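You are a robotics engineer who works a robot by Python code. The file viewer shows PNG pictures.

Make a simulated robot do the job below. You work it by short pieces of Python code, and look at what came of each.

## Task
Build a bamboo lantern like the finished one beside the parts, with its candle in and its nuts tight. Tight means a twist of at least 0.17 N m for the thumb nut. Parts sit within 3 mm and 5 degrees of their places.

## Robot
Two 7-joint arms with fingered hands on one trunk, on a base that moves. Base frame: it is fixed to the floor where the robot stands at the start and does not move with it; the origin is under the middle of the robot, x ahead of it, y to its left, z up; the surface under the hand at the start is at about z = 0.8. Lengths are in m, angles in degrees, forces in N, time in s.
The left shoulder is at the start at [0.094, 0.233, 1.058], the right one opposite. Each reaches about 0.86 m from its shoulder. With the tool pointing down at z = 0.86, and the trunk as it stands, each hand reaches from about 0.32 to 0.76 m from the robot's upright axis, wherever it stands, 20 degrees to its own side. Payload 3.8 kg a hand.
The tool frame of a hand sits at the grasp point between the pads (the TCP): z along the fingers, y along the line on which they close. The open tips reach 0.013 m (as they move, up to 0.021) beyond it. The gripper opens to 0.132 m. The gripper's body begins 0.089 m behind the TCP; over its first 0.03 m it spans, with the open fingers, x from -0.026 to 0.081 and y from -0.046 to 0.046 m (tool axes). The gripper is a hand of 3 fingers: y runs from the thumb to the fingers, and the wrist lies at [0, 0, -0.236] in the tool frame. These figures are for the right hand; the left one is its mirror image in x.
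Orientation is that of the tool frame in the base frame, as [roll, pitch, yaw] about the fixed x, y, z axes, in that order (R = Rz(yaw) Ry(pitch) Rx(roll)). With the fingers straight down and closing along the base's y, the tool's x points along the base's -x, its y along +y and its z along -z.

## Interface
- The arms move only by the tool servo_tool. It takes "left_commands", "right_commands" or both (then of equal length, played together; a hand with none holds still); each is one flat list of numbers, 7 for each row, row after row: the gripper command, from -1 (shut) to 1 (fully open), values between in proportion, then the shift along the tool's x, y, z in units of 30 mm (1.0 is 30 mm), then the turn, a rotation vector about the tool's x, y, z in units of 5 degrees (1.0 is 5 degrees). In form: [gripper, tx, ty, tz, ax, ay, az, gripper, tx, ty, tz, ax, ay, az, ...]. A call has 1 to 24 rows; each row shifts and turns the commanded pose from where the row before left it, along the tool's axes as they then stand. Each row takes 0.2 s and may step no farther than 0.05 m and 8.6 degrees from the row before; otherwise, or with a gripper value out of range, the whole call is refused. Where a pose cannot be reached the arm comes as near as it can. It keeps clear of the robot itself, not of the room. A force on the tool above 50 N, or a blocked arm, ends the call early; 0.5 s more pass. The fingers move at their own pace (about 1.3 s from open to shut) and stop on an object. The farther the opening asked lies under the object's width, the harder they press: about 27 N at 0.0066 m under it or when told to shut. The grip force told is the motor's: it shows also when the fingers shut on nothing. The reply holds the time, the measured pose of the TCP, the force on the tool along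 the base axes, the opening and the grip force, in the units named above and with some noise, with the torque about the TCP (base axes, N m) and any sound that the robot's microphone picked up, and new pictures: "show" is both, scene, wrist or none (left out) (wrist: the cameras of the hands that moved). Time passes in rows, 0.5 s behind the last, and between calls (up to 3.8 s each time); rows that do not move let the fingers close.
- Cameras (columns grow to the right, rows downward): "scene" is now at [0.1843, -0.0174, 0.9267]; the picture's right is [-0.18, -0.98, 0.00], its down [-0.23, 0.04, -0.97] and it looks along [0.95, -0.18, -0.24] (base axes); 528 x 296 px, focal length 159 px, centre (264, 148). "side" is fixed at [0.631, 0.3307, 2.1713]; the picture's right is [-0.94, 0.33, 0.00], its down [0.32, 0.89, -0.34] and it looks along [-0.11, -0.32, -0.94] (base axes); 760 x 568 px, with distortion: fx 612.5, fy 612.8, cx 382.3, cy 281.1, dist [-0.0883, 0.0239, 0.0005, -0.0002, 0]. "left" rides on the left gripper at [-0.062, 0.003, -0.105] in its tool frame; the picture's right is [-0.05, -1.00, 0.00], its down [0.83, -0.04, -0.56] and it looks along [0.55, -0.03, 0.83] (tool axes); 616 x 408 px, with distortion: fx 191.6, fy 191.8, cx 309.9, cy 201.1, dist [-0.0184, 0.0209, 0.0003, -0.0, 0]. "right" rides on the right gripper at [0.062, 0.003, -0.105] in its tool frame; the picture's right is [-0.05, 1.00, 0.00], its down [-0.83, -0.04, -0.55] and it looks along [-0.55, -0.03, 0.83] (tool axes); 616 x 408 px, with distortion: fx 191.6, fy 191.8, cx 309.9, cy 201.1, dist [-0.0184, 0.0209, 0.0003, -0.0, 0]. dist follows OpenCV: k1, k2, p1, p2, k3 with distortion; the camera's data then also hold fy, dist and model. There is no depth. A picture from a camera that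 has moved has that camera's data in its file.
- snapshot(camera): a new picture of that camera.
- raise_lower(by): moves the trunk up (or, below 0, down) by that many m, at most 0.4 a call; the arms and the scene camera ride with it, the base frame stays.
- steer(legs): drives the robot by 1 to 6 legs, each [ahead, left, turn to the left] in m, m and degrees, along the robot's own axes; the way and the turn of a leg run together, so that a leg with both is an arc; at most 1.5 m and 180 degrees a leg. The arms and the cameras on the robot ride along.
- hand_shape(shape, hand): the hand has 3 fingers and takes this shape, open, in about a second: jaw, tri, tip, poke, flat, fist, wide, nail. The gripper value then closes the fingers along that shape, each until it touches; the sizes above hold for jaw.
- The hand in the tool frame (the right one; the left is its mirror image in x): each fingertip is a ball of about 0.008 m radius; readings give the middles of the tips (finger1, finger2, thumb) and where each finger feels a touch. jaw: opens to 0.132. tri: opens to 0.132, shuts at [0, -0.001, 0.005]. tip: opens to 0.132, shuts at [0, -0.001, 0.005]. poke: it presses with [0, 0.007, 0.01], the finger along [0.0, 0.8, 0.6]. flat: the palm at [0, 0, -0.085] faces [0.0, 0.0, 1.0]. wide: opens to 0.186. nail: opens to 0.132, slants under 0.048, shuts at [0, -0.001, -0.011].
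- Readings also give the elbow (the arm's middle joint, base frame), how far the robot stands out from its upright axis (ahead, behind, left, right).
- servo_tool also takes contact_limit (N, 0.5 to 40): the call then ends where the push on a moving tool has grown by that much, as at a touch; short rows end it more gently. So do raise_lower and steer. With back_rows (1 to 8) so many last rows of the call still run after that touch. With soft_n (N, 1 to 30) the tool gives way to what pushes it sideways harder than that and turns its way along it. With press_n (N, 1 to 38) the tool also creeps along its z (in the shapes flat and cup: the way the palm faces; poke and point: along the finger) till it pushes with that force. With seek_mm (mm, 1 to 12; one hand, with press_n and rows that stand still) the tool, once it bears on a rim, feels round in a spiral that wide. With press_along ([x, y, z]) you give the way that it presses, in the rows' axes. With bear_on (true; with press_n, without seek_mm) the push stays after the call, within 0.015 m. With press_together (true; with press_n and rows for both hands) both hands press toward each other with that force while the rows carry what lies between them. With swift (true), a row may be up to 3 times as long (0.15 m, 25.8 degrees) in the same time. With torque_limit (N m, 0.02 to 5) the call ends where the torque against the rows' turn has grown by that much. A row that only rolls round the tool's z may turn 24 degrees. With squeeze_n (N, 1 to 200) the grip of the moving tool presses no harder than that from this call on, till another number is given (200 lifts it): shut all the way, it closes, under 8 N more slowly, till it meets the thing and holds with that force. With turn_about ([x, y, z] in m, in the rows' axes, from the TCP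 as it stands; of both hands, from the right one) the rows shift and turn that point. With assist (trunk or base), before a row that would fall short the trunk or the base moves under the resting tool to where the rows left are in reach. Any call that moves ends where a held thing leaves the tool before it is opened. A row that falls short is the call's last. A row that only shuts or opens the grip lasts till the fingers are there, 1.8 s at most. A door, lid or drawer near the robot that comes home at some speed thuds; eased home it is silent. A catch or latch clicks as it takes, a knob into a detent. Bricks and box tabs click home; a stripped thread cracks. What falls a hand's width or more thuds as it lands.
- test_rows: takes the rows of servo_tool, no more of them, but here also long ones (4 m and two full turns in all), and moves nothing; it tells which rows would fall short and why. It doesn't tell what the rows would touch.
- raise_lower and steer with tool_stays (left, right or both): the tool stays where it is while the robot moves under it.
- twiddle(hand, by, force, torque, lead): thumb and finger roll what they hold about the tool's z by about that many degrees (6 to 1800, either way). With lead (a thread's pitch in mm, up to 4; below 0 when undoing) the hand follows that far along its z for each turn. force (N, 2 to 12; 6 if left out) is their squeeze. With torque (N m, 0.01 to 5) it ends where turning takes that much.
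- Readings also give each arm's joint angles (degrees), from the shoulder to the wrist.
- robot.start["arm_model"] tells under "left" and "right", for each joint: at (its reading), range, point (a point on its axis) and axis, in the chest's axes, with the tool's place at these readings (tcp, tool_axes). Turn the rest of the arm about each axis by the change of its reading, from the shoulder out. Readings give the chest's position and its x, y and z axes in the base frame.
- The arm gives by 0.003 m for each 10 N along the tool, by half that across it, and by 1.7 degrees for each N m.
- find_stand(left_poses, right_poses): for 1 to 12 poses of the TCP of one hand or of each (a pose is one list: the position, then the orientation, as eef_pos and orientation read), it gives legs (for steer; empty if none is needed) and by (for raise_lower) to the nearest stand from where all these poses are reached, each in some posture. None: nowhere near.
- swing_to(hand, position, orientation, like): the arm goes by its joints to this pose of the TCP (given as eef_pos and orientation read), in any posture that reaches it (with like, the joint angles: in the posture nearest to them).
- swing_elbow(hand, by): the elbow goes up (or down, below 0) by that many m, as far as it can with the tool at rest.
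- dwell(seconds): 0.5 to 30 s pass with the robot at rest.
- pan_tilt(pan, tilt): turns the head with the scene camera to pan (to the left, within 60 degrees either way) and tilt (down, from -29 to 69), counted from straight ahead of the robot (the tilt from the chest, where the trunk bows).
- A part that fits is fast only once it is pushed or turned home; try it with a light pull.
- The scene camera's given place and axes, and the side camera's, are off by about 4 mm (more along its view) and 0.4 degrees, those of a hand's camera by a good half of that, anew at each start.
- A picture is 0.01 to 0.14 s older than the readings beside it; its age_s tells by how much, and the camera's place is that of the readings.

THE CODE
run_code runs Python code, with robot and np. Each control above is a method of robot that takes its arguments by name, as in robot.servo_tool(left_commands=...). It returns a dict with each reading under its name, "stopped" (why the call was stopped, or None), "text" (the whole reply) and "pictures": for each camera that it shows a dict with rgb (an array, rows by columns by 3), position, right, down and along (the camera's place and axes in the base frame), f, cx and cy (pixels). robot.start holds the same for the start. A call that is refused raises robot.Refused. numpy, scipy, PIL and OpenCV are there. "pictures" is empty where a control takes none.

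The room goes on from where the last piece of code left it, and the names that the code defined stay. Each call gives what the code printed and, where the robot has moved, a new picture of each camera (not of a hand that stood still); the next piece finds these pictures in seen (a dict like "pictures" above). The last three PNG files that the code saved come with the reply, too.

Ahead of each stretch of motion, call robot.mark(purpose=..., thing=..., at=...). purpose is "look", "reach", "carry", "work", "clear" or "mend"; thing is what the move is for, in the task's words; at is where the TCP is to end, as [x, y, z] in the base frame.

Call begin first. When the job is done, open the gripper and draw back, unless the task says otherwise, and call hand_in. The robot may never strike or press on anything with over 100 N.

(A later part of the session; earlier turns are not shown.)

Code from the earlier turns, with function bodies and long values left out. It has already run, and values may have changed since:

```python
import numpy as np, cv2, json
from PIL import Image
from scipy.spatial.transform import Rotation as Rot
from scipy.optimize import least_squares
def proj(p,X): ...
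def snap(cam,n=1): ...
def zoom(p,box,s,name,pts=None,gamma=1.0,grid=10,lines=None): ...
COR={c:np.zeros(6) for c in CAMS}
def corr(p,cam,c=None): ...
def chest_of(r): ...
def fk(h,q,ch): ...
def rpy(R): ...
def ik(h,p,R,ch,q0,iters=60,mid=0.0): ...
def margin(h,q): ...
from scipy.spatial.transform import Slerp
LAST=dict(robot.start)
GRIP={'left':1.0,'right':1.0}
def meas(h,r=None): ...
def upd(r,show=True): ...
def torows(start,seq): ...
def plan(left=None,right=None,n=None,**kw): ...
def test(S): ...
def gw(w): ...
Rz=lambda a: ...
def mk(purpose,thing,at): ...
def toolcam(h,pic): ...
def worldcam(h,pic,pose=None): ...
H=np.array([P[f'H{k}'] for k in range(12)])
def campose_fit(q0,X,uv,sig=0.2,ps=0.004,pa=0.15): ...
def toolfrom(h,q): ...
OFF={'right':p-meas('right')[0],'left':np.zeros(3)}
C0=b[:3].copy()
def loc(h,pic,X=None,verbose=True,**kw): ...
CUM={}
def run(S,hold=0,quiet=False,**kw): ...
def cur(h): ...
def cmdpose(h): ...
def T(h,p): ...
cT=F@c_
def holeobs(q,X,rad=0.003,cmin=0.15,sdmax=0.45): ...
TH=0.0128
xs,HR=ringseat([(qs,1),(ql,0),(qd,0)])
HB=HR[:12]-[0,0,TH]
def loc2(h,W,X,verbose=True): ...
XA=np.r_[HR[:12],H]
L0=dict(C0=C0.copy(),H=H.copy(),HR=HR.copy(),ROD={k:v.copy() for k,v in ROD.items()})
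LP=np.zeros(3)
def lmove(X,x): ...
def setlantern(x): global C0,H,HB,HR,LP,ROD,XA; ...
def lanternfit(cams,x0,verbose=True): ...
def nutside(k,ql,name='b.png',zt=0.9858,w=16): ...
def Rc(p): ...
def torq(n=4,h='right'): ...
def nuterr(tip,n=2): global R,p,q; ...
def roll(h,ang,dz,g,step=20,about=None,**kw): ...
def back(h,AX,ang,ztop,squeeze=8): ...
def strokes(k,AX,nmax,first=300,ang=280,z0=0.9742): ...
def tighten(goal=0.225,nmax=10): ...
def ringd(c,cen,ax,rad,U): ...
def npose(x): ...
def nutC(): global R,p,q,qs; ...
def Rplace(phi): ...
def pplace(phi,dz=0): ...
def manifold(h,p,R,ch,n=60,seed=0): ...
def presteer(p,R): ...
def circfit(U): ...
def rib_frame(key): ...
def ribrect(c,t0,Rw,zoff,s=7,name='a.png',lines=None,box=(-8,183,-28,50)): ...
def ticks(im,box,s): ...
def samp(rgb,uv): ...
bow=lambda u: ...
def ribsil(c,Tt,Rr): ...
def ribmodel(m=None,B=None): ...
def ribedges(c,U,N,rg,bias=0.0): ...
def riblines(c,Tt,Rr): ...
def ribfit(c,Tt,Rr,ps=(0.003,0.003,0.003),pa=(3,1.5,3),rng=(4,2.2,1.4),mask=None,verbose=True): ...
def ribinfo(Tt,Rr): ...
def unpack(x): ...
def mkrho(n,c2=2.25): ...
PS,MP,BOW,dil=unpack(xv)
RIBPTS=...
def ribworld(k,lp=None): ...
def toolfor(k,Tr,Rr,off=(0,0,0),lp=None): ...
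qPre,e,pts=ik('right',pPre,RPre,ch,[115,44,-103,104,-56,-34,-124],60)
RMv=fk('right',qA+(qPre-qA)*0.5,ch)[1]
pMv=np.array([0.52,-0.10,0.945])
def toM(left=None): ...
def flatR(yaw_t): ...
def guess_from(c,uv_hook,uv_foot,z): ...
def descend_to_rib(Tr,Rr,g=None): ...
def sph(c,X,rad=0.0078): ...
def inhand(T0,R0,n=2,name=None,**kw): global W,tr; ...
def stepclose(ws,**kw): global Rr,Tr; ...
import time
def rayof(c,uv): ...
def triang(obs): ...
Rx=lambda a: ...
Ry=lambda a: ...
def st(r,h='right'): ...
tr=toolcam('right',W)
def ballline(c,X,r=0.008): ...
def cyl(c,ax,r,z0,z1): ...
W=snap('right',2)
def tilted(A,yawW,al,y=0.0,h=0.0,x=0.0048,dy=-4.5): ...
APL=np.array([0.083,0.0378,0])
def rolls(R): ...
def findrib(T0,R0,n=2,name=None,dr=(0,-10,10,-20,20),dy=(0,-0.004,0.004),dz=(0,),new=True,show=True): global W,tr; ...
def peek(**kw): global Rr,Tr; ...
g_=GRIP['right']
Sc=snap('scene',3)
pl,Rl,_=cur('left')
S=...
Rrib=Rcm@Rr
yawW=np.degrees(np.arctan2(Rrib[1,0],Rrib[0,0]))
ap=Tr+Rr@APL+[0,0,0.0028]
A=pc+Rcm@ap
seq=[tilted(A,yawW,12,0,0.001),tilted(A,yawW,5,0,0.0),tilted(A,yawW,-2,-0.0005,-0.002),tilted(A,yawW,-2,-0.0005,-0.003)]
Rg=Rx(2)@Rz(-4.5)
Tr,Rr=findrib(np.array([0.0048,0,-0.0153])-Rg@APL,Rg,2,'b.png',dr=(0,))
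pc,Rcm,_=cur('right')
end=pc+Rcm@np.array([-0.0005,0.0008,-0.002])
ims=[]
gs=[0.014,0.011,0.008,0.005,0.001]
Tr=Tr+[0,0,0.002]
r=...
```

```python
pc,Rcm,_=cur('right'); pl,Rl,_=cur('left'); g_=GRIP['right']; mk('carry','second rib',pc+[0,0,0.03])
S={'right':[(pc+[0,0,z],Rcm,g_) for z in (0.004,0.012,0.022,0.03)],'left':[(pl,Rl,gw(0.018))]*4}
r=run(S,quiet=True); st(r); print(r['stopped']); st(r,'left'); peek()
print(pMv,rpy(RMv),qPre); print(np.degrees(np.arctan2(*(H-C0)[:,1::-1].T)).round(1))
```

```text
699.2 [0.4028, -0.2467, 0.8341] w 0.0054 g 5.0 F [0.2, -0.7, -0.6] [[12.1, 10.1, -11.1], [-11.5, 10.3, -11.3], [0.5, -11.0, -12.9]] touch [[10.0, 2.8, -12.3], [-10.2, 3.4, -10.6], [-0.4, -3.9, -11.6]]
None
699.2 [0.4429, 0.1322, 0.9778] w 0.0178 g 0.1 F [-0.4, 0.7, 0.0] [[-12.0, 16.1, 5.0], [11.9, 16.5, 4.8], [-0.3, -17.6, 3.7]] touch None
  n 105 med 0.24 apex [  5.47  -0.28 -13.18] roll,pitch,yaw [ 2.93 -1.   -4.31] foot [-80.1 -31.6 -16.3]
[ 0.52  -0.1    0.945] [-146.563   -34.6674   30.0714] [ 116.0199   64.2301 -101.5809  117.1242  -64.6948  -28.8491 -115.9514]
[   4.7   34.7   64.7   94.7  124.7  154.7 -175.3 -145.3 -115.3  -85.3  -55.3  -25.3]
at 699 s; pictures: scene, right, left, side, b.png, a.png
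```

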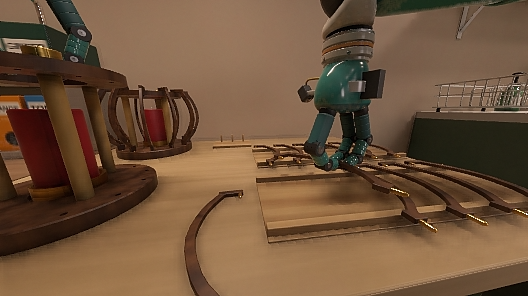

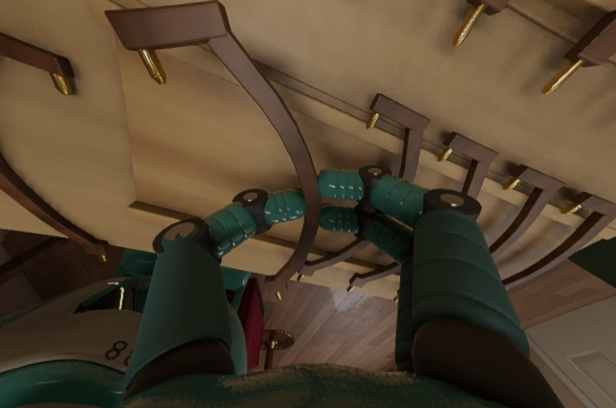

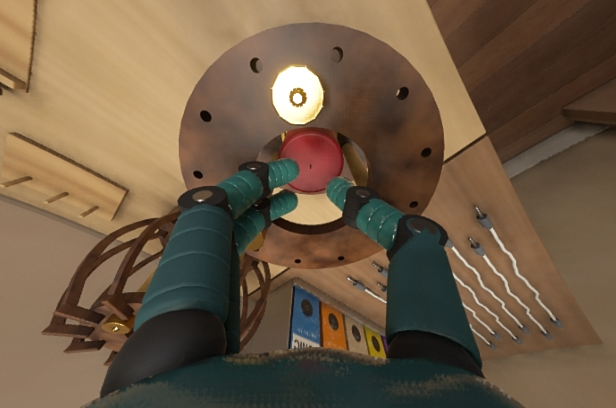

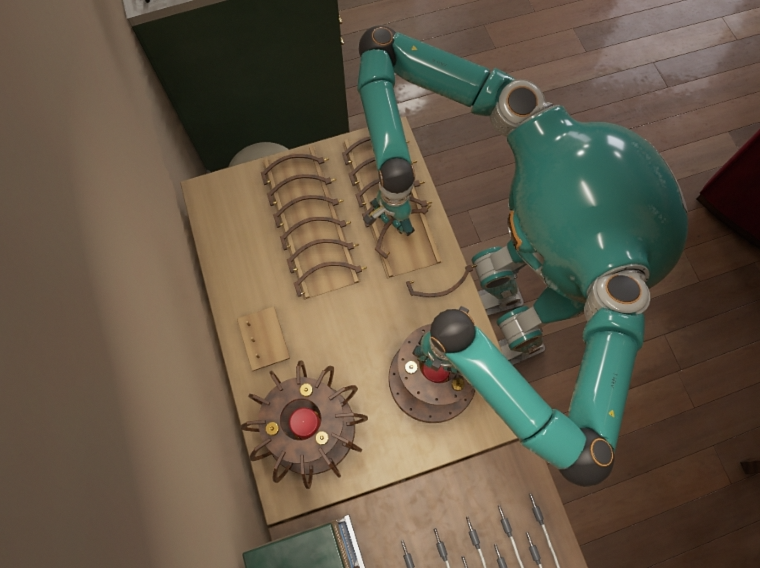

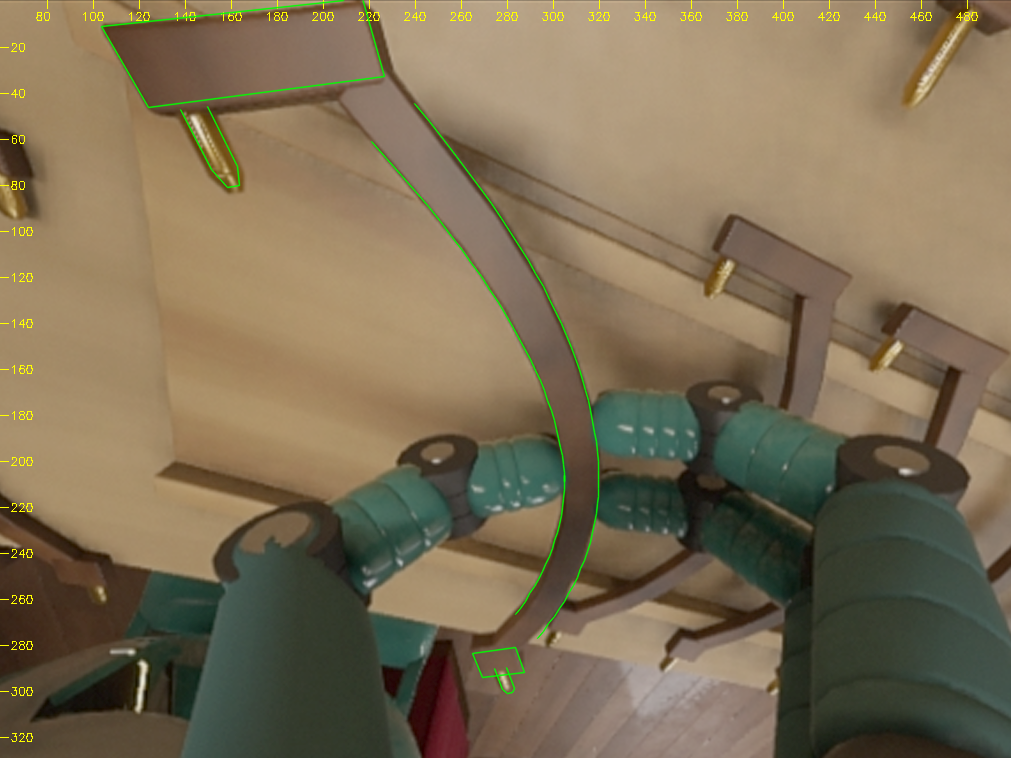

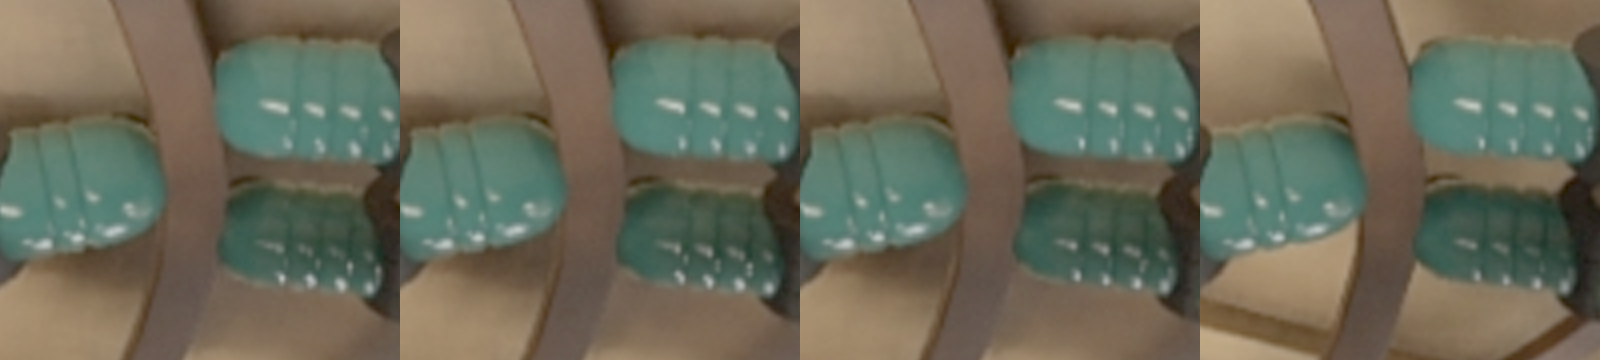

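```python
Rg=Rx(2.8)@Ry(-0.2)@Rz(-3.7); Tr,Rr=np.array([0.0044,-0.0004,-0.0132])-Rg@APL,Rg
def toM(left=None,up=0.03):
    pc,Rcm,_=cur('right')
    S=plan(right=[(pc+[0,0,up],Rcm),(0.5*(pc+pMv)*[1,1,0]+[0,0,0.93],Slerp([0,1],Rot.from_matrix([Rcm,RMv]))(0.4).as_matrix()),(pMv,RMv)],left=left,step=0.03,ang=8,blend=0.03)
    zmin=[(p_+(Tr+RIBPTS@Rr.T)@R_.T)[:,2].min() for p_,R_,g_ in S['right']]; print('  rows',len(zmin),'rib z',np.round(zmin,3))
    t=robot.test_rows(**{h+'_commands':sum(torows(cur(h),S[h])[:24],[]) for h in S}); assert 'every row is in reach' in t['text'],t['text']; return S
S=toM(); pPre,RPre=toolfor(11,Tr,Rr,off=(0.05,0.035,-0.085)); print(pPre,rpy(RPre))
mk('carry','second rib',T('right',toolfor(11,Tr,Rr)[0]))
r=run(S); st(r); ims=[]; peek(dr=(0,),dy=(0,))
q,e,pts=ik('right',T('right',pPre),RPre,chest_of(LAST),qPre,60,0.2); print(q.round(0),e,margin('right',q),np.round(pts,3))
```

```text
rows 11 rib z [0.856 0.877 0.892 0.906 0.918 0.925 0.925 0.921 0.918 0.916 0.915]
[ 0.5563 -0.0018  0.9521] [-89.7102 -86.2946 -28.4321]
t 701.9 stopped: None
  right [0.5183, -0.0984, 0.9444] [-146.5, -34.5, 29.8] F [0.0, 0.3, -0.1] T [0.05, -0.03, -0.02] w 0.0054 g 5.2 q [102.7, 69.8, -59.4, 111.8, -73.2, 51.4, -67.8]
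  | right_touch: [[0.01, 0.0033, -0.012], [-0.0103, 0.0035, -0.0108], [-0.0001, -0.004, -0.0124]]
  | right joints allow a turn about the tool's z of: [320.0, -100.0]
701.9 [0.5183, -0.0984, 0.9444] w 0.0054 g 5.2 F [0.0, 0.3, -0.1] [[12.1, 10.1, -11.1], [-11.5, 10.3, -11.3], [0.5, -11.0, -12.9]] touch [[10.0, 3.3, -12.0], [-10.3, 3.5, -10.8], [-0.1, -4.0, -12.4]]
  n 122 med 0.29 apex [  4.81  -0.42 -12.31] roll,pitch,yaw [ 3.7  -0.   -4.28] foot [-80.8 -31.9 -14.4]
[ 112.   60.  -97.  115.  -54.  -30. -124.] 7.408381873164618e-14 28.828177739190437 [[ 0.066 -0.254  1.044]
 [ 0.096 -0.314  1.058]
 [ 0.176 -0.369  1.066]
 [ 0.378 -0.473  1.072]
 [ 0.42  -0.392  1.031]
 [ 0.448 -0.209  0.951]
 [ 0.474 -0.16   0.951]]
at 702 s; pictures: scene, right, side, b.png, a.png
```

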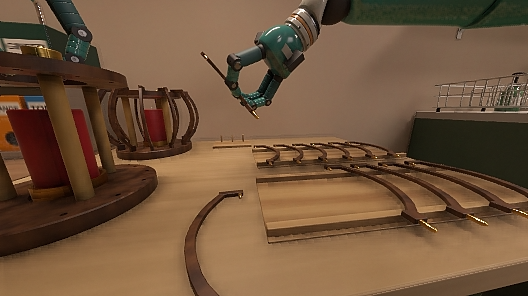

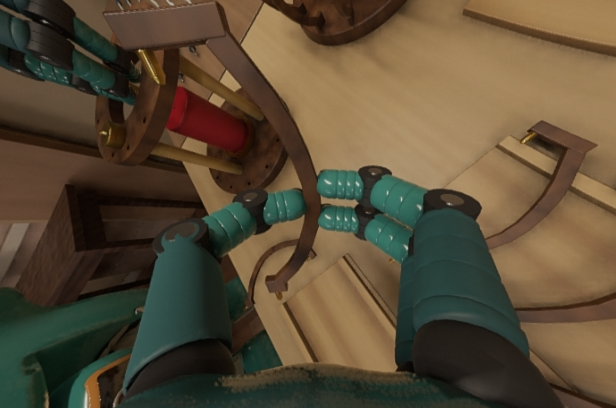

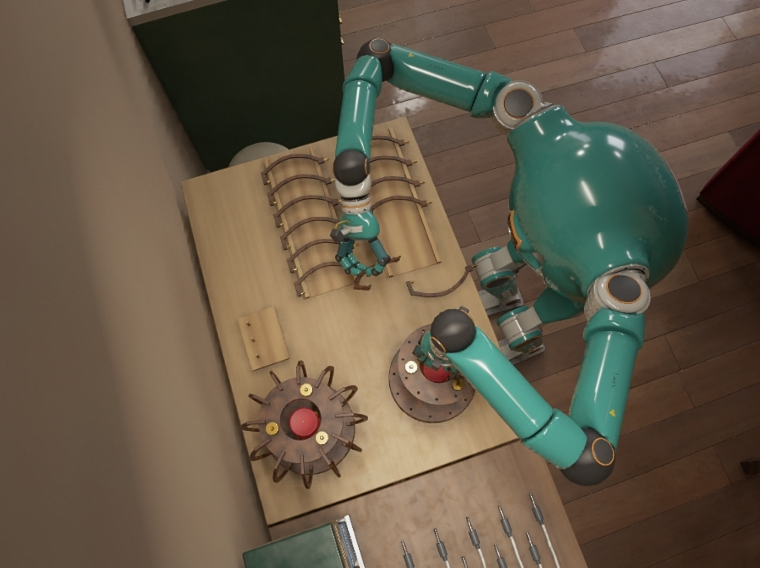

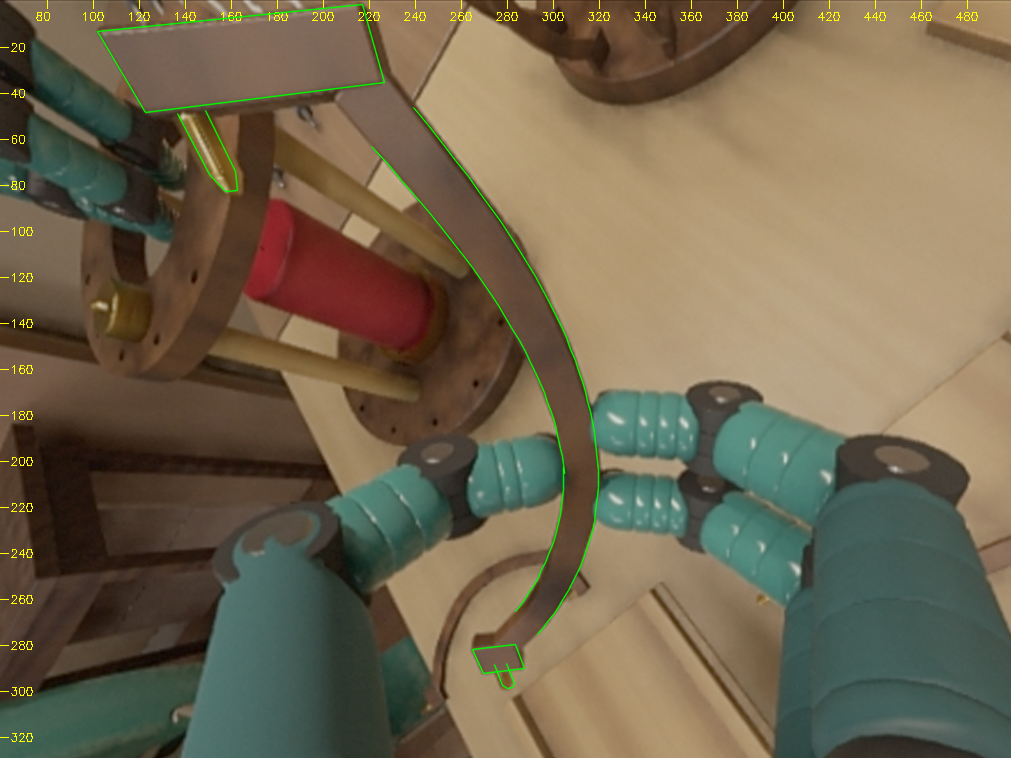

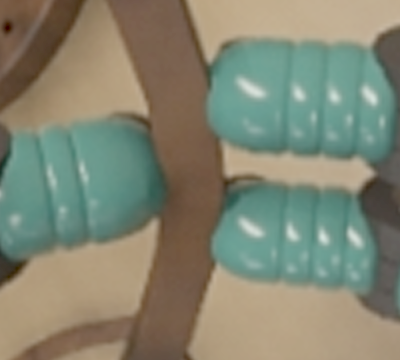

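```python
def swingcheck(h,q0,q1,P_):
    out=[]
    for t in np.linspace(0,1,9):
        res=fk(h,q0+(q1-q0)*t,chest_of(LAST)); p_,R_=res[0],res[1]; X=p_+P_@R_.T
        out.append((X[:,2].min(),np.linalg.norm(X[:,:2]-C0[:2],axis=1).min(),np.linalg.norm(X[:,:2]-[0.7337,0.146],axis=1).min()))
    return np.array(out).T.round(3)
print(swingcheck('right',np.array(LAST['right_joint angles']),q,Tr+RIBPTS@Rr.T))
```

```text
[[0.914 0.906 0.898 0.891 0.885 0.879 0.872 0.865 0.857]
 [0.194 0.169 0.15  0.137 0.129 0.125 0.124 0.127 0.133]
 [0.273 0.262 0.255 0.252 0.25  0.249 0.247 0.241 0.237]]
at 702 s; pictures: none, as the robot has not moved
```

```python
pPre,RPre=toolfor(11,Tr,Rr,off=(0.05,0.035,-0.085))
def swing(h,p,R,like):
    r=upd(robot.swing_to(hand=h,position=[float(x) for x in p],orientation=[float(x) for x in rpy(R)],like=[float(x) for x in like]),False); CUM[h]=(np.array(p,float),R.copy()); 
    if r['stopped']: CUM.pop(h); print(r['stopped'])
    return r
r=swing('right',T('right',pPre),RPre,q); st(r); print(r['right_joint angles'],r['right_elbow'],r['left_eef_pos'],r['chest position']); print(cmdpose('right')[0],cur('right')[0])
peek(dr=(0,),dy=(0,))
```

```text
704.3 [0.5584, -0.0016, 0.951] w 0.0053 g 5.2 F [0.1, 1.0, 0.0] [[12.1, 10.1, -11.1], [-11.5, 10.3, -11.3], [0.5, -11.0, -12.9]] touch [[10.4, 2.8, -12.1], [-10.1, 3.3, -12.1], [-0.4, -4.2, -12.6]]
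[111.3, 59.8, -96.3, 116.2, -50.8, -30.2, -127.5] [0.3782, -0.4772, 1.0666] [0.4431, 0.1321, 0.9776] [0.0496, -0.0802, 1.055]
[ 0.559  -0.0008  0.9505] [ 0.559  -0.0011  0.9509]
  n 109 med 0.21 apex [  4.67  -0.6  -12.24] roll,pitch,yaw [ 4.86  0.25 -4.59] foot [-81.1 -31.6 -14.5]
at 704 s; pictures: scene, right, side, b.png, a.png
```

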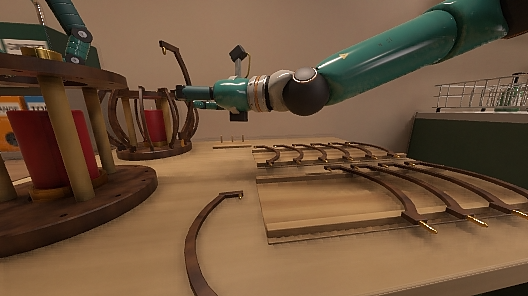

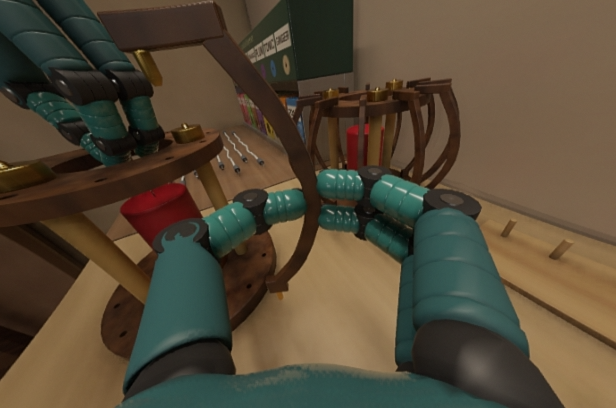

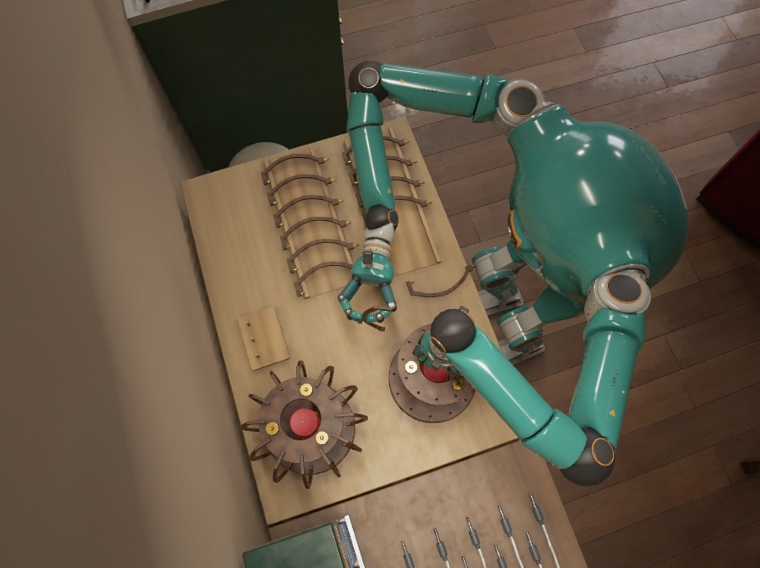

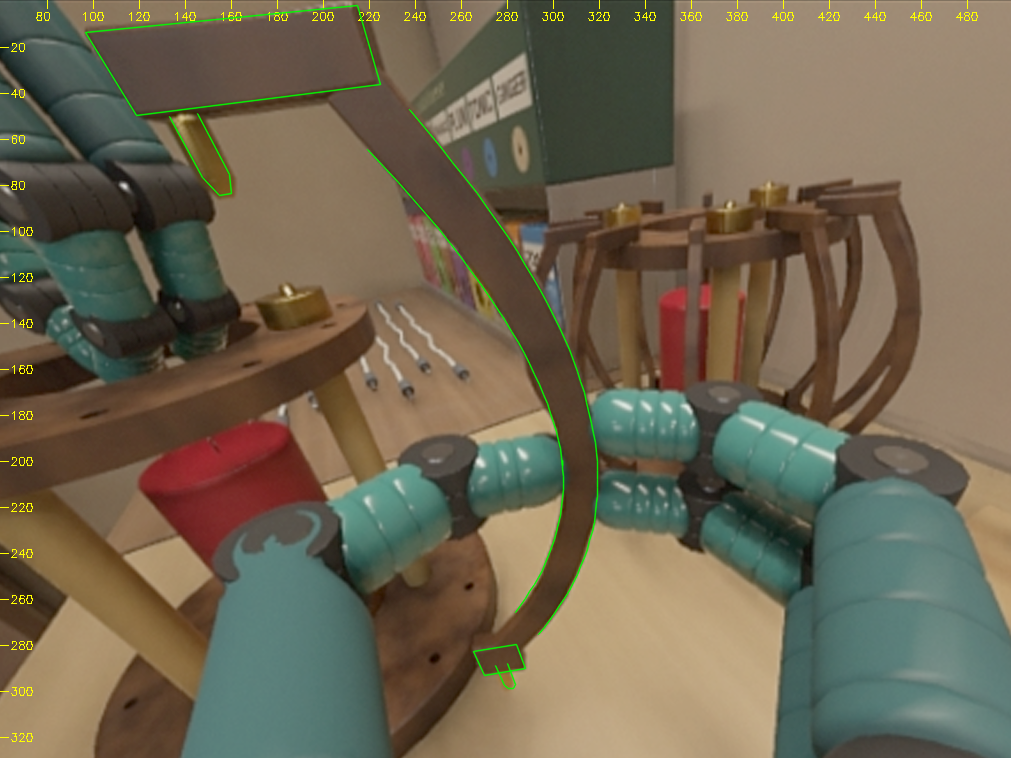

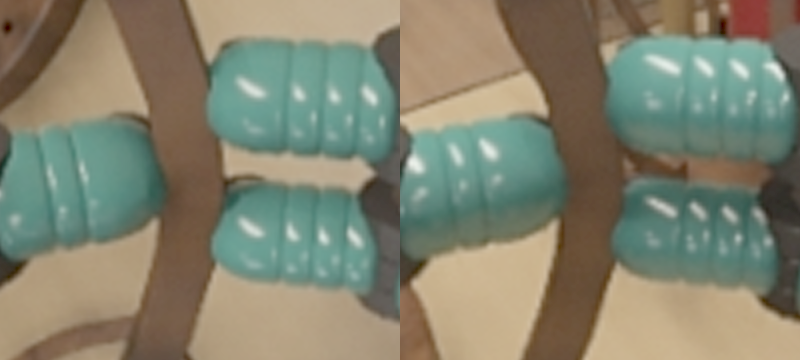

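```python
p1,R1=toolfor(11,Tr,Rr,off=(0.032,0.012,-0.028)); p2,R2=toolfor(11,Tr,Rr,off=(0.023,0,0))
S=plan(right=[(T('right',p1),R1),(T('right',p2),R2)],step=0.022,blend=0.015); test(S)
r=run(S,quiet=True); st(r); print(r['right_joint angles'],r['right_elbow'],r['left_eef_pos'],r['left_ft_force'])
peek(dr=(0,),dy=(0,))
Wl=snap('left',2); Sc=snap('scene',3); Sd=snap('side',3)
q_,pT,RT=loc2('right',W,XA)
Tw,Rw=pT+RT@Tr,RT@Rr; Hk,Rd=ribworld(11); print('foot off (u,o,w)',(Rd.T@(Tw-Hk)*1e3).round(2),'top off',(Rd.T@(Tw+Rw@[0.1523,-0.0138,0]-HR[7])*1e3).round(2))
zoom(W,(100,0,420,330),3,'b.png',proj(q_,XA),0.7,20,riblines(tr,Tr,Rr))
cs=corr(Sc,'scene'); zoom(Sc,(80,40,200,190),6.5,'a.png',proj(cs,np.r_[H,HB]),0.6,10,riblines(cs,Tw,Rw))
cl=worldcam('left',Wl); cl['position']=cl['position']+OFF['left']; zoom(Wl,(100,0,400,300),3,'c.png',proj(cl,HR[:12]),0.8,20,riblines(cl,Tw,Rw))
```

```text
test: every row is in reach
right fingertips at the last pose, as now bent (base frame): [[0.568, 0.076, 0.935], [0.566, 0.076, 0.911], [0.548, 0.085, 0.925]]
705.9 [0.5651, 0.0917, 0.9239] w 0.0053 g 4.7 F [0.2, 0.1, -1.4] [[12.6, 10.3, -11.7], [-11.9, 9.1, -11.7], [-0.4, -10.9, -12.5]] touch [[10.2, 3.0, -12.2], [-11.0, 3.1, -11.2], [0.2, -3.7, -12.4]]
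[112.6, 42.3, -97.7, 105.1, -41.6, -36.4, -134.1] [0.4113, -0.3853, 1.049] [0.443, 0.132, 0.9776] [0.0, 0.0, 0.5]
  n 122 med 0.26 apex [  4.89  -0.88 -12.26] roll,pitch,yaw [-2.45  0.68 -4.35] foot [-80.7 -32.2  -9.9]
  right true-read [-2.  -1.   0.9] [ 0.02  0.06 -0.23] [12 13 17 23] [0.69 0.17 0.09 0.49]
foot off (u,o,w) [23.51  0.89  7.48] top off [23.31  1.6   8.35]
at 706 s; pictures: scene, right, side, b.png, a.png, c.png
```

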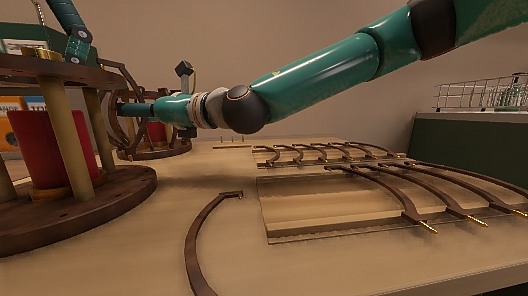

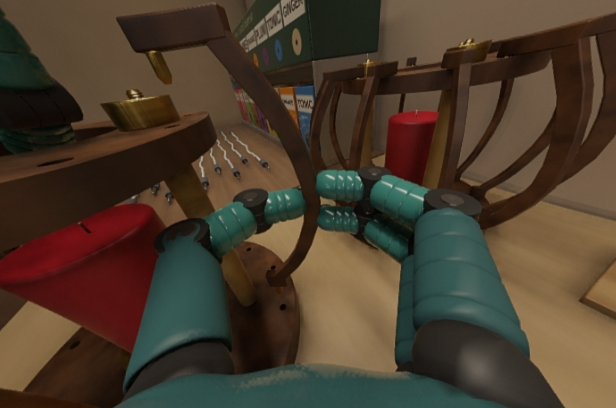

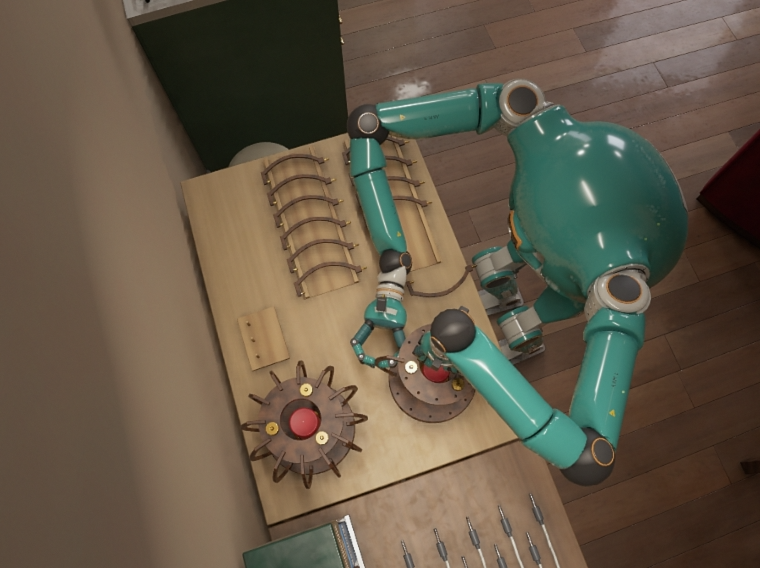

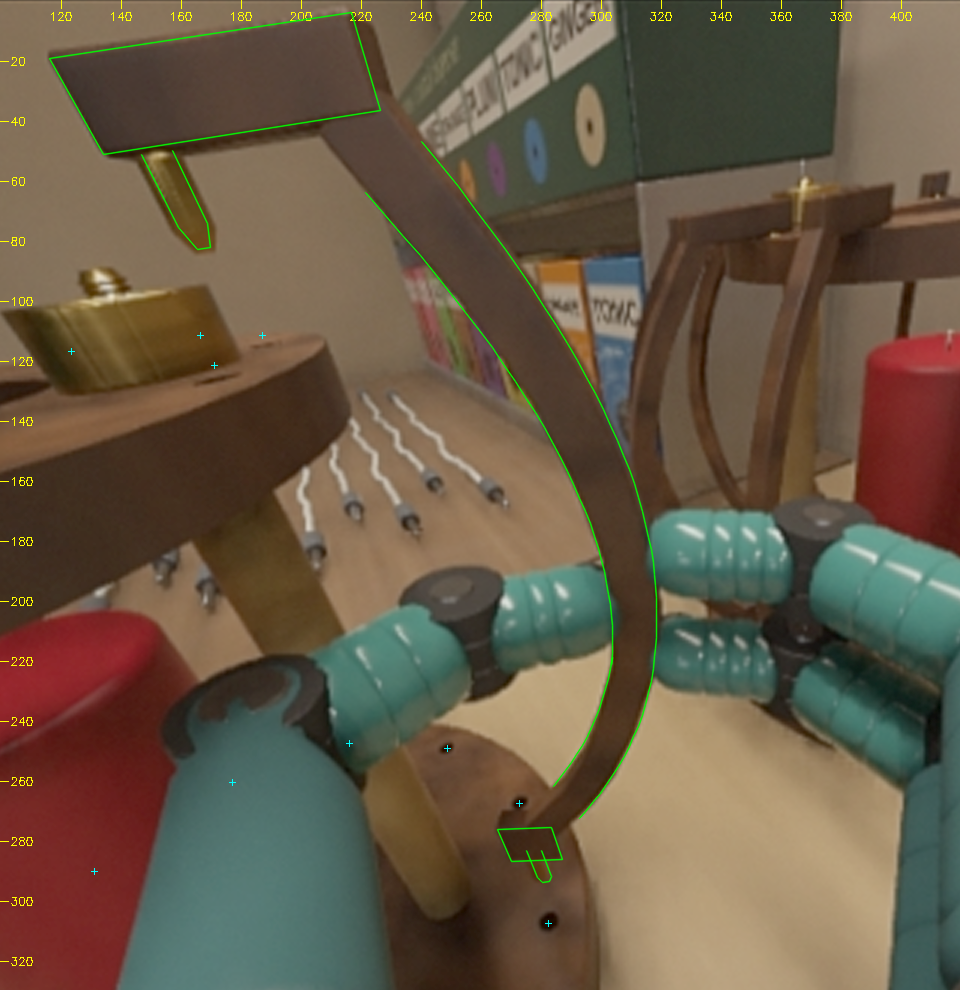

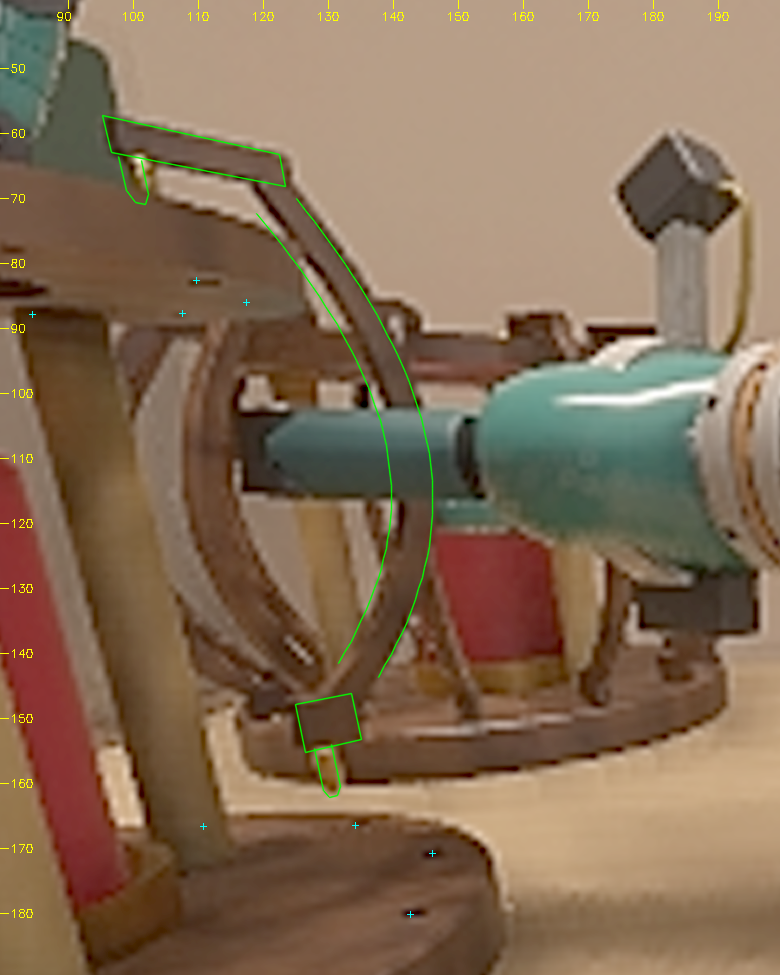

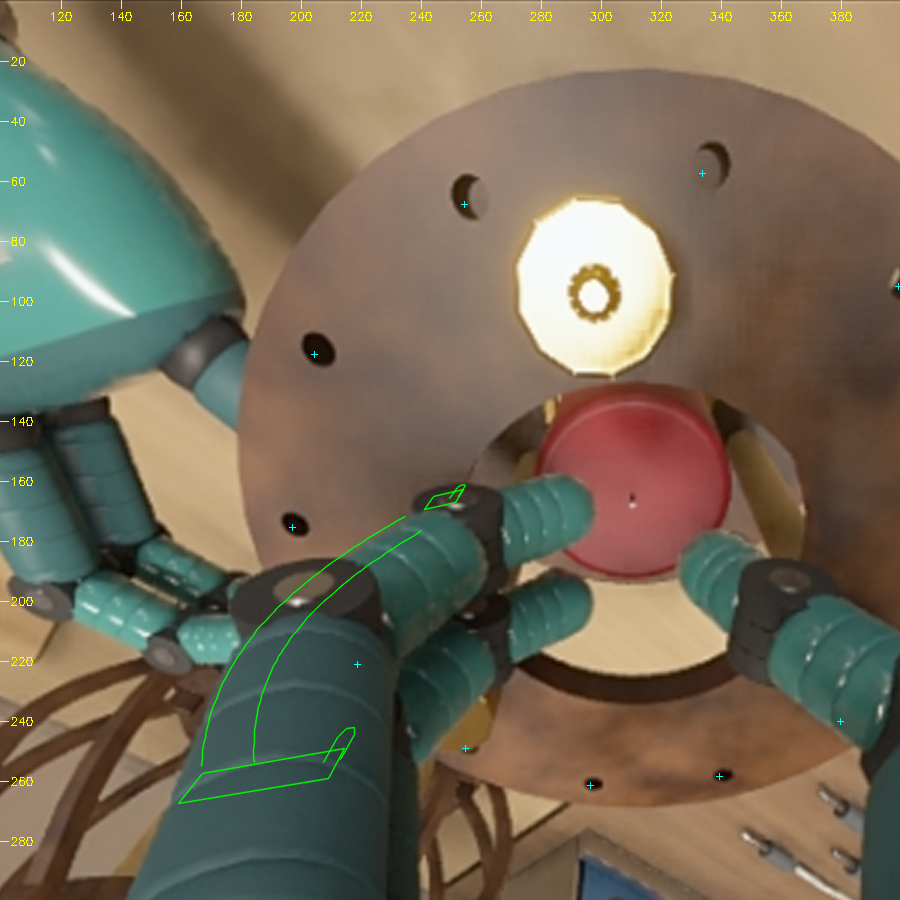

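```python
W=snap('right',4); tr=toolcam('right',W)
zoom(W,(20,30,230,180),5.5,'a.png',proj(q_,HR[:12]),0.6,10)
zoom(W,(235,235,310,320),11,'b.png',proj(q_,H),0.5,10)
cd=corr(Sd,'side'); u=proj(cd,HR[7])[0]; zoom(Sd,(u[0]-35,u[1]-35,u[0]+45,u[1]+45),12,'c.png',proj(cd,np.r_[HR[:12],[Tw+Rw@[0.160,-0.0185,0],Tw+Rw@[0.160,0.017,0]]]),0.7,10)
print(COR, TH, BOW if len(str(BOW))<1500 else '')
```

```text
{'side': array([-0.0002,  0.0065,  0.002 , -0.0022, -0.0006,  0.0019]), 'scene': array([-0.0012,  0.0013,  0.0074, -0.0017,  0.0005,  0.0057]), 'left': array([ 0.0003,  0.0019, -0.0011,  0.001 , -0.0011, -0.0029]), 'right': array([-0.0009, -0.0007, -0.0011,  0.0009, -0.0013, -0.0014])} 0.012787713394803947 [  0.3889   1.7928 -28.6837   0.5827  37.6181]
at 706 s; pictures: a.png, b.png, c.png
```

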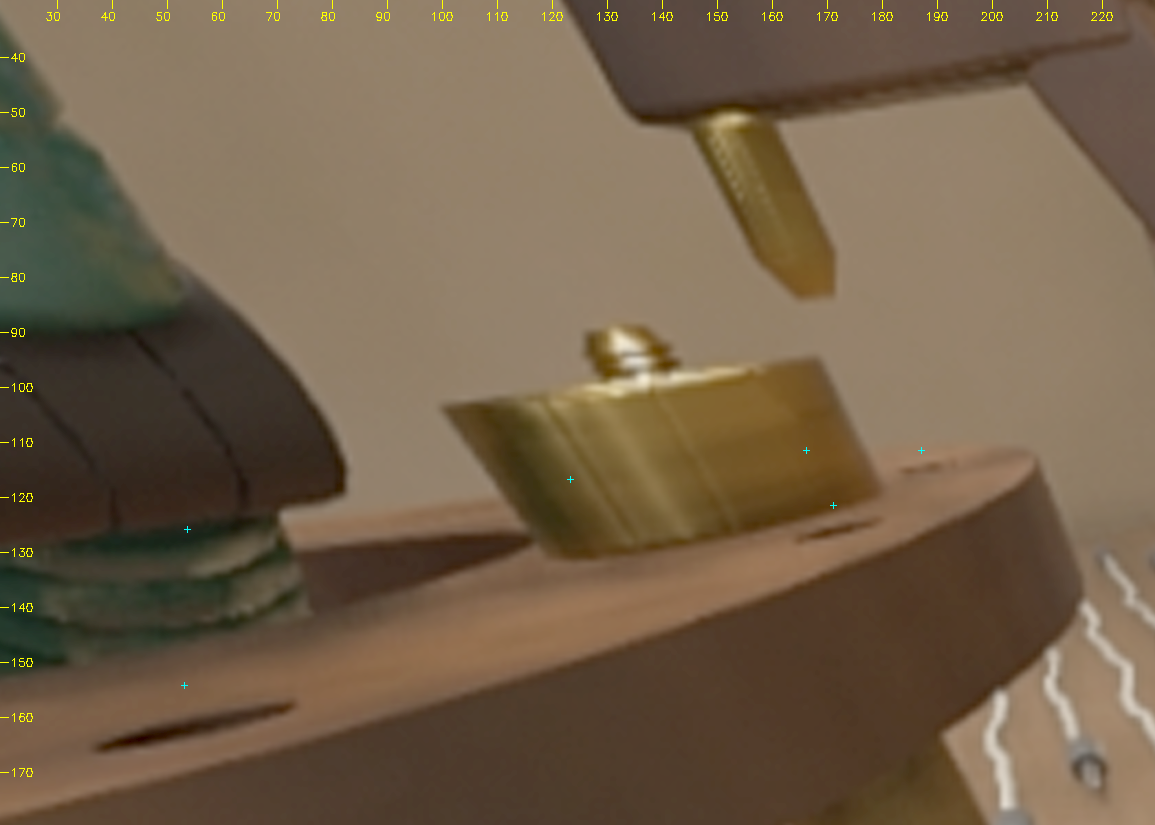

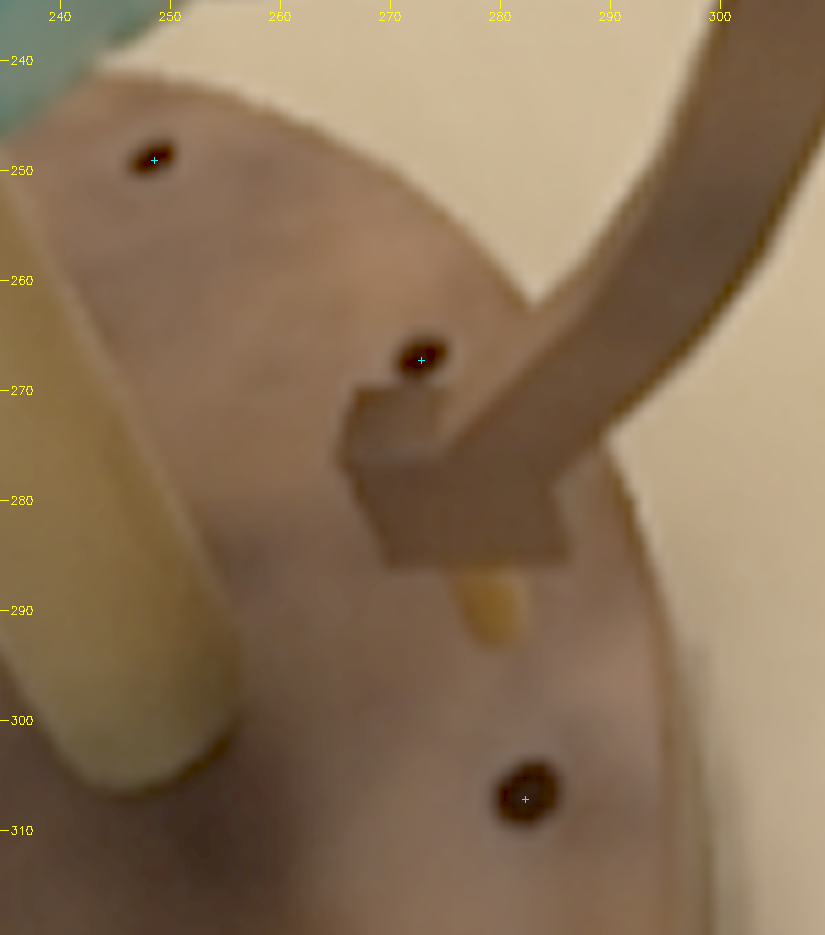

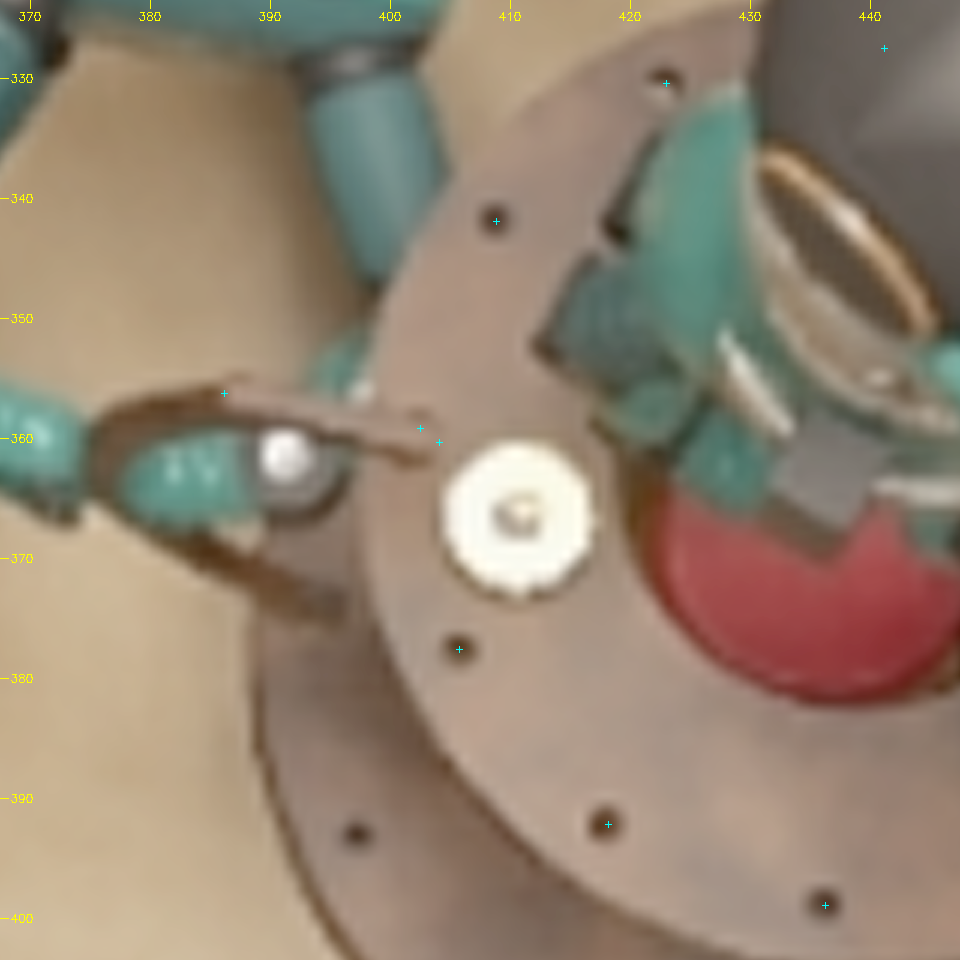

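```python
q0=worldcam('right',W); q0['position']=q0['position']+OFF['right']
K,UV=holeobs(q_,H,0.00275); print(K,UV.round(2))
UVr=np.array([(55,161.8),(172,126.2),(188.5,114.5)]); Xr=HR[[6,7,8]]
for free in (0,1):
    def f(d):
        c=corr(q0,'side',d[:6]); return np.r_[((proj(c,H[K])-UV)/0.25).ravel(),((proj(c,Xr+[0,0,d[6]])-UVr)/0.4).ravel(),d[:3]/0.004,d[3:6]/np.radians(0.3),d[6]/(0.01 if free else 1e-6)]
    s=least_squares(f,np.zeros(7),x_scale=1e-3); c=corr(q0,'side',s.x[:6]); p_,R_=toolfrom('right',c); pm,Rm=meas('right')
    print(free,'dz',round(s.x[6]*1e3,2),'true-read',((p_-pm)*1e3).round(2),np.degrees(Rot.from_matrix(R_@Rm.T).as_rotvec()).round(2),'res',(proj(c,H[K])-UV).round(2).tolist(),(proj(c,Xr+[0,0,s.x[6]])-UVr).round(2).tolist())
    Tw,Rw=p_+R_@Tr,R_@Rr; print('   foot',(Rd.T@(Tw-Hk)*1e3).round(2),'top',(Rd.T@(Tw+Rw@[0.1523,-0.0138,0]-HR[7]-[0,0,s.x[6]])*1e3).round(2))
print(HR[:,2].round(4),H[:,2].round(4))
```

```text
[ 0  1  5 11] [[272.65 267.97]
 [248.41 248.99]
 [ 74.46 344.43]
 [282.56 306.78]]
0 dz -0.0 true-read [-1.73 -0.37  2.37] [-0.62  0.06 -0.27] res [[-0.01, -0.29], [-0.08, 0.24], [0.3, 0.03], [-0.4, 0.96]] [[0.55, 0.27], [-0.12, -0.87], [-1.12, -0.97]]
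   foot [24.84  1.18  7.44] top [24.56  1.19  9.85]
1 dz -2.0 true-read [-1.64 -0.23  0.4 ] [-0.07  0.2  -0.09] res [[0.27, -0.64], [0.23, -0.01], [-0.08, -0.06], [-0.23, 0.72]] [[0.35, 0.05], [-0.22, -0.32], [-0.75, 0.07]]
   foot [23.05  0.73  8.06] top [24.87  1.69  9.28]
[0.9757 0.9756 0.9757 0.9757 0.9758 0.9759 0.976  0.976  0.976  0.9759 0.9758 0.9757 0.9757 0.9758 0.976 ] [0.8235 0.8235 0.8235 0.8235 0.8235 0.8235 0.8235 0.8235 0.8235 0.8235 0.8235 0.8235]
at 706 s; pictures: none, as the robot has not moved
```

```python
L0['HR'][:,2]-=0.002; setlantern(LP); XA0=np.r_[L0['HR'][:12],L0['H']]; SC=150.3/152.3
def realrib(Tt,Rr):
    c=tr['position']; return c+SC*(Tt-c),Rr
TOP=np.array([0.1523,-0.0138,0])*SC
def darkc(q,u0,ax=(11,4.5),ang=-12):
    g=cv2.cvtColor(q['rgb'],cv2.COLOR_RGB2GRAY).astype(float); u=np.array(u0,float); c_,s_=np.cos(np.radians(ang)),np.sin(np.radians(ang))
    a,b=np.meshgrid(np.arange(-ax[0],ax[0]+.01,.5),np.arange(-ax[1],ax[1]+.01,.25))
    for it in range(3):
        X=u[0]+a*c_-b*s_; Y=u[1]+a*s_+b*c_; v=cv2.remap(g.astype(np.float32),X.astype(np.float32),Y.astype(np.float32),cv2.INTER_LINEAR)
        bg=np.median(v); m=np.clip(bg-v,0,None); con=m.max()/bg; m=np.clip(m-0.35*m.max(),0,None)
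        if m.sum()==0: return u,0
        u=np.array([(m*X).sum(),(m*Y).sum()])/m.sum()
    return u,con
def campose(k,verbose=True,ring=True):
    q0=worldcam('right',W); q0['position']=q0['position']+OFF['right']+campose.d
    qq,_,_=loc('right',W,H,False); K,UV=holeobs(qq,H,0.00275); X=H[K]; sg=np.full(len(K),0.3); c=qq; names=list(K)
    for it in range(3):
        c,res,d=campose_fit(q0,X,UV,sg,0.003,0.15); e=np.linalg.norm(res,axis=1)
        if it==0 and ring and c['position'][2]>HR[0,2]+0.008:
            for j in (k-4,k-5):
                j%=12; u0=proj(c,HR[j])[0]; big=(j==(k-5)%12)
                u,con=darkc(W,u0,(22,5) if big else (10,2.5),-12)
                if con>0.25 and np.linalg.norm(u-u0)<5: X=np.r_[X,[HR[j]]]; UV=np.r_[UV,[u]]; sg=np.r_[sg,0.8 if big else 0.5]; names.append('r%d'%j)
        elif it==1 and (e/sg).max()>3 and len(X)>3:
            kp=e/sg<(e/sg).max(); X,UV,sg=X[kp],UV[kp],sg[kp]; names=[n_ for n_,b in zip(names,kp) if b]
    p_,R_=toolfrom('right',c); pm,Rm=meas('right')
    if verbose: print('  true-read',((p_-pm)*1e3).round(1),np.degrees(Rot.from_matrix(R_@Rm.T).as_rotvec()).round(2),[str(n_) for n_ in names],e.round(2))
    return c,p_,R_
campose.d=np.zeros(3)
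def align(k,new=True,name='b.png',n=3):
    global Tr,Rr,cT,pT,RT,Tw,Rw
    Tr,Rr=findrib(Tr,Rr,n,None,dr=(0,-5,5),dy=(0,),new=new); cT,pT,RT=campose(k); T_,R_=realrib(Tr,Rr); Tw,Rw=pT+RT@T_,RT@R_
    Hk,Rd=ribworld(k); ft=Rd.T@(Tw-Hk); tp=Rd.T@(Tw+Rw@TOP-HR[(k-4)%12]); print('  foot u,o,w',(ft*1e3).round(2),'top',(tp*1e3).round(2),'twist',rolls(Rd.T@Rw).round(2))
    if name: zoom(W,(100,0,400,330),3,name,proj(cT,np.r_[H,HR[:12]]),0.65,20,riblines(tr,Tr,Rr))
    return ft,tp
def wanted(k,off):
    """commanded pose that puts the rib at off (u,o,w) from its seat, by the last align"""
    Hk,Rd=ribworld(k); dR=Rd@Rw.T; pn=Hk+Rd@np.array(off,float)+dR@(pT-Tw); pc,Rcm,_=align.cmd
    return pc+(pn-pT),dR@Rcm
align.cmd=cur('right'); ft,tp=align(11)
p_,R_=wanted(11,(0.0195,0,0)); S=plan(right=[(p_,R_)],step=0.004,ang=3)
r=run(S,quiet=True); st(r); align.cmd=cur('right'); ft,tp=align(11)
```

```text
n 120 med 0.22 apex [  4.88  -0.91 -12.36] roll,pitch,yaw [-2.49  0.69 -4.32] foot [-80.7 -32.3 -10. ]
  true-read [-1.5 -0.8  0.4] [ 0.05  0.22 -0.13] ['0', '1', '5', '11', 'r7'] [0.65 0.05 0.02 0.72 0.27]
  foot u,o,w [24.94  1.44  6.5 ] top [24.79  2.82  7.43] twist [-7.31 -0.01  0.34]
707.1 [0.5608, 0.089, 0.9186] w 0.0045 g 5.0 F [0.2, -1.0, 1.1] [[12.6, 10.3, -11.7], [-12.1, 10.3, -11.7], [-0.4, -10.9, -12.5]] touch [[10.5, 3.7, -11.9], [-9.7, 3.5, -11.2], [-0.1, -4.4, -11.8]]
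  n 120 med 0.22 apex [  4.27  -0.44 -11.73] roll,pitch,yaw [ 0.85  2.02 -3.41] foot [-80.8 -33.3  -9.2]
  true-read [-1.3  1.1  1.3] [-0.08 -0.21 -0.24] ['0', '1', '5', '10', '11'] [0.14 0.3  0.26 0.33 0.04]
  foot u,o,w [20.11 -0.8   0.2 ] top [19.96  1.47 -5.39] twist [2.72 1.64 0.64]
at 707 s; pictures: scene, right, side, b.png
```

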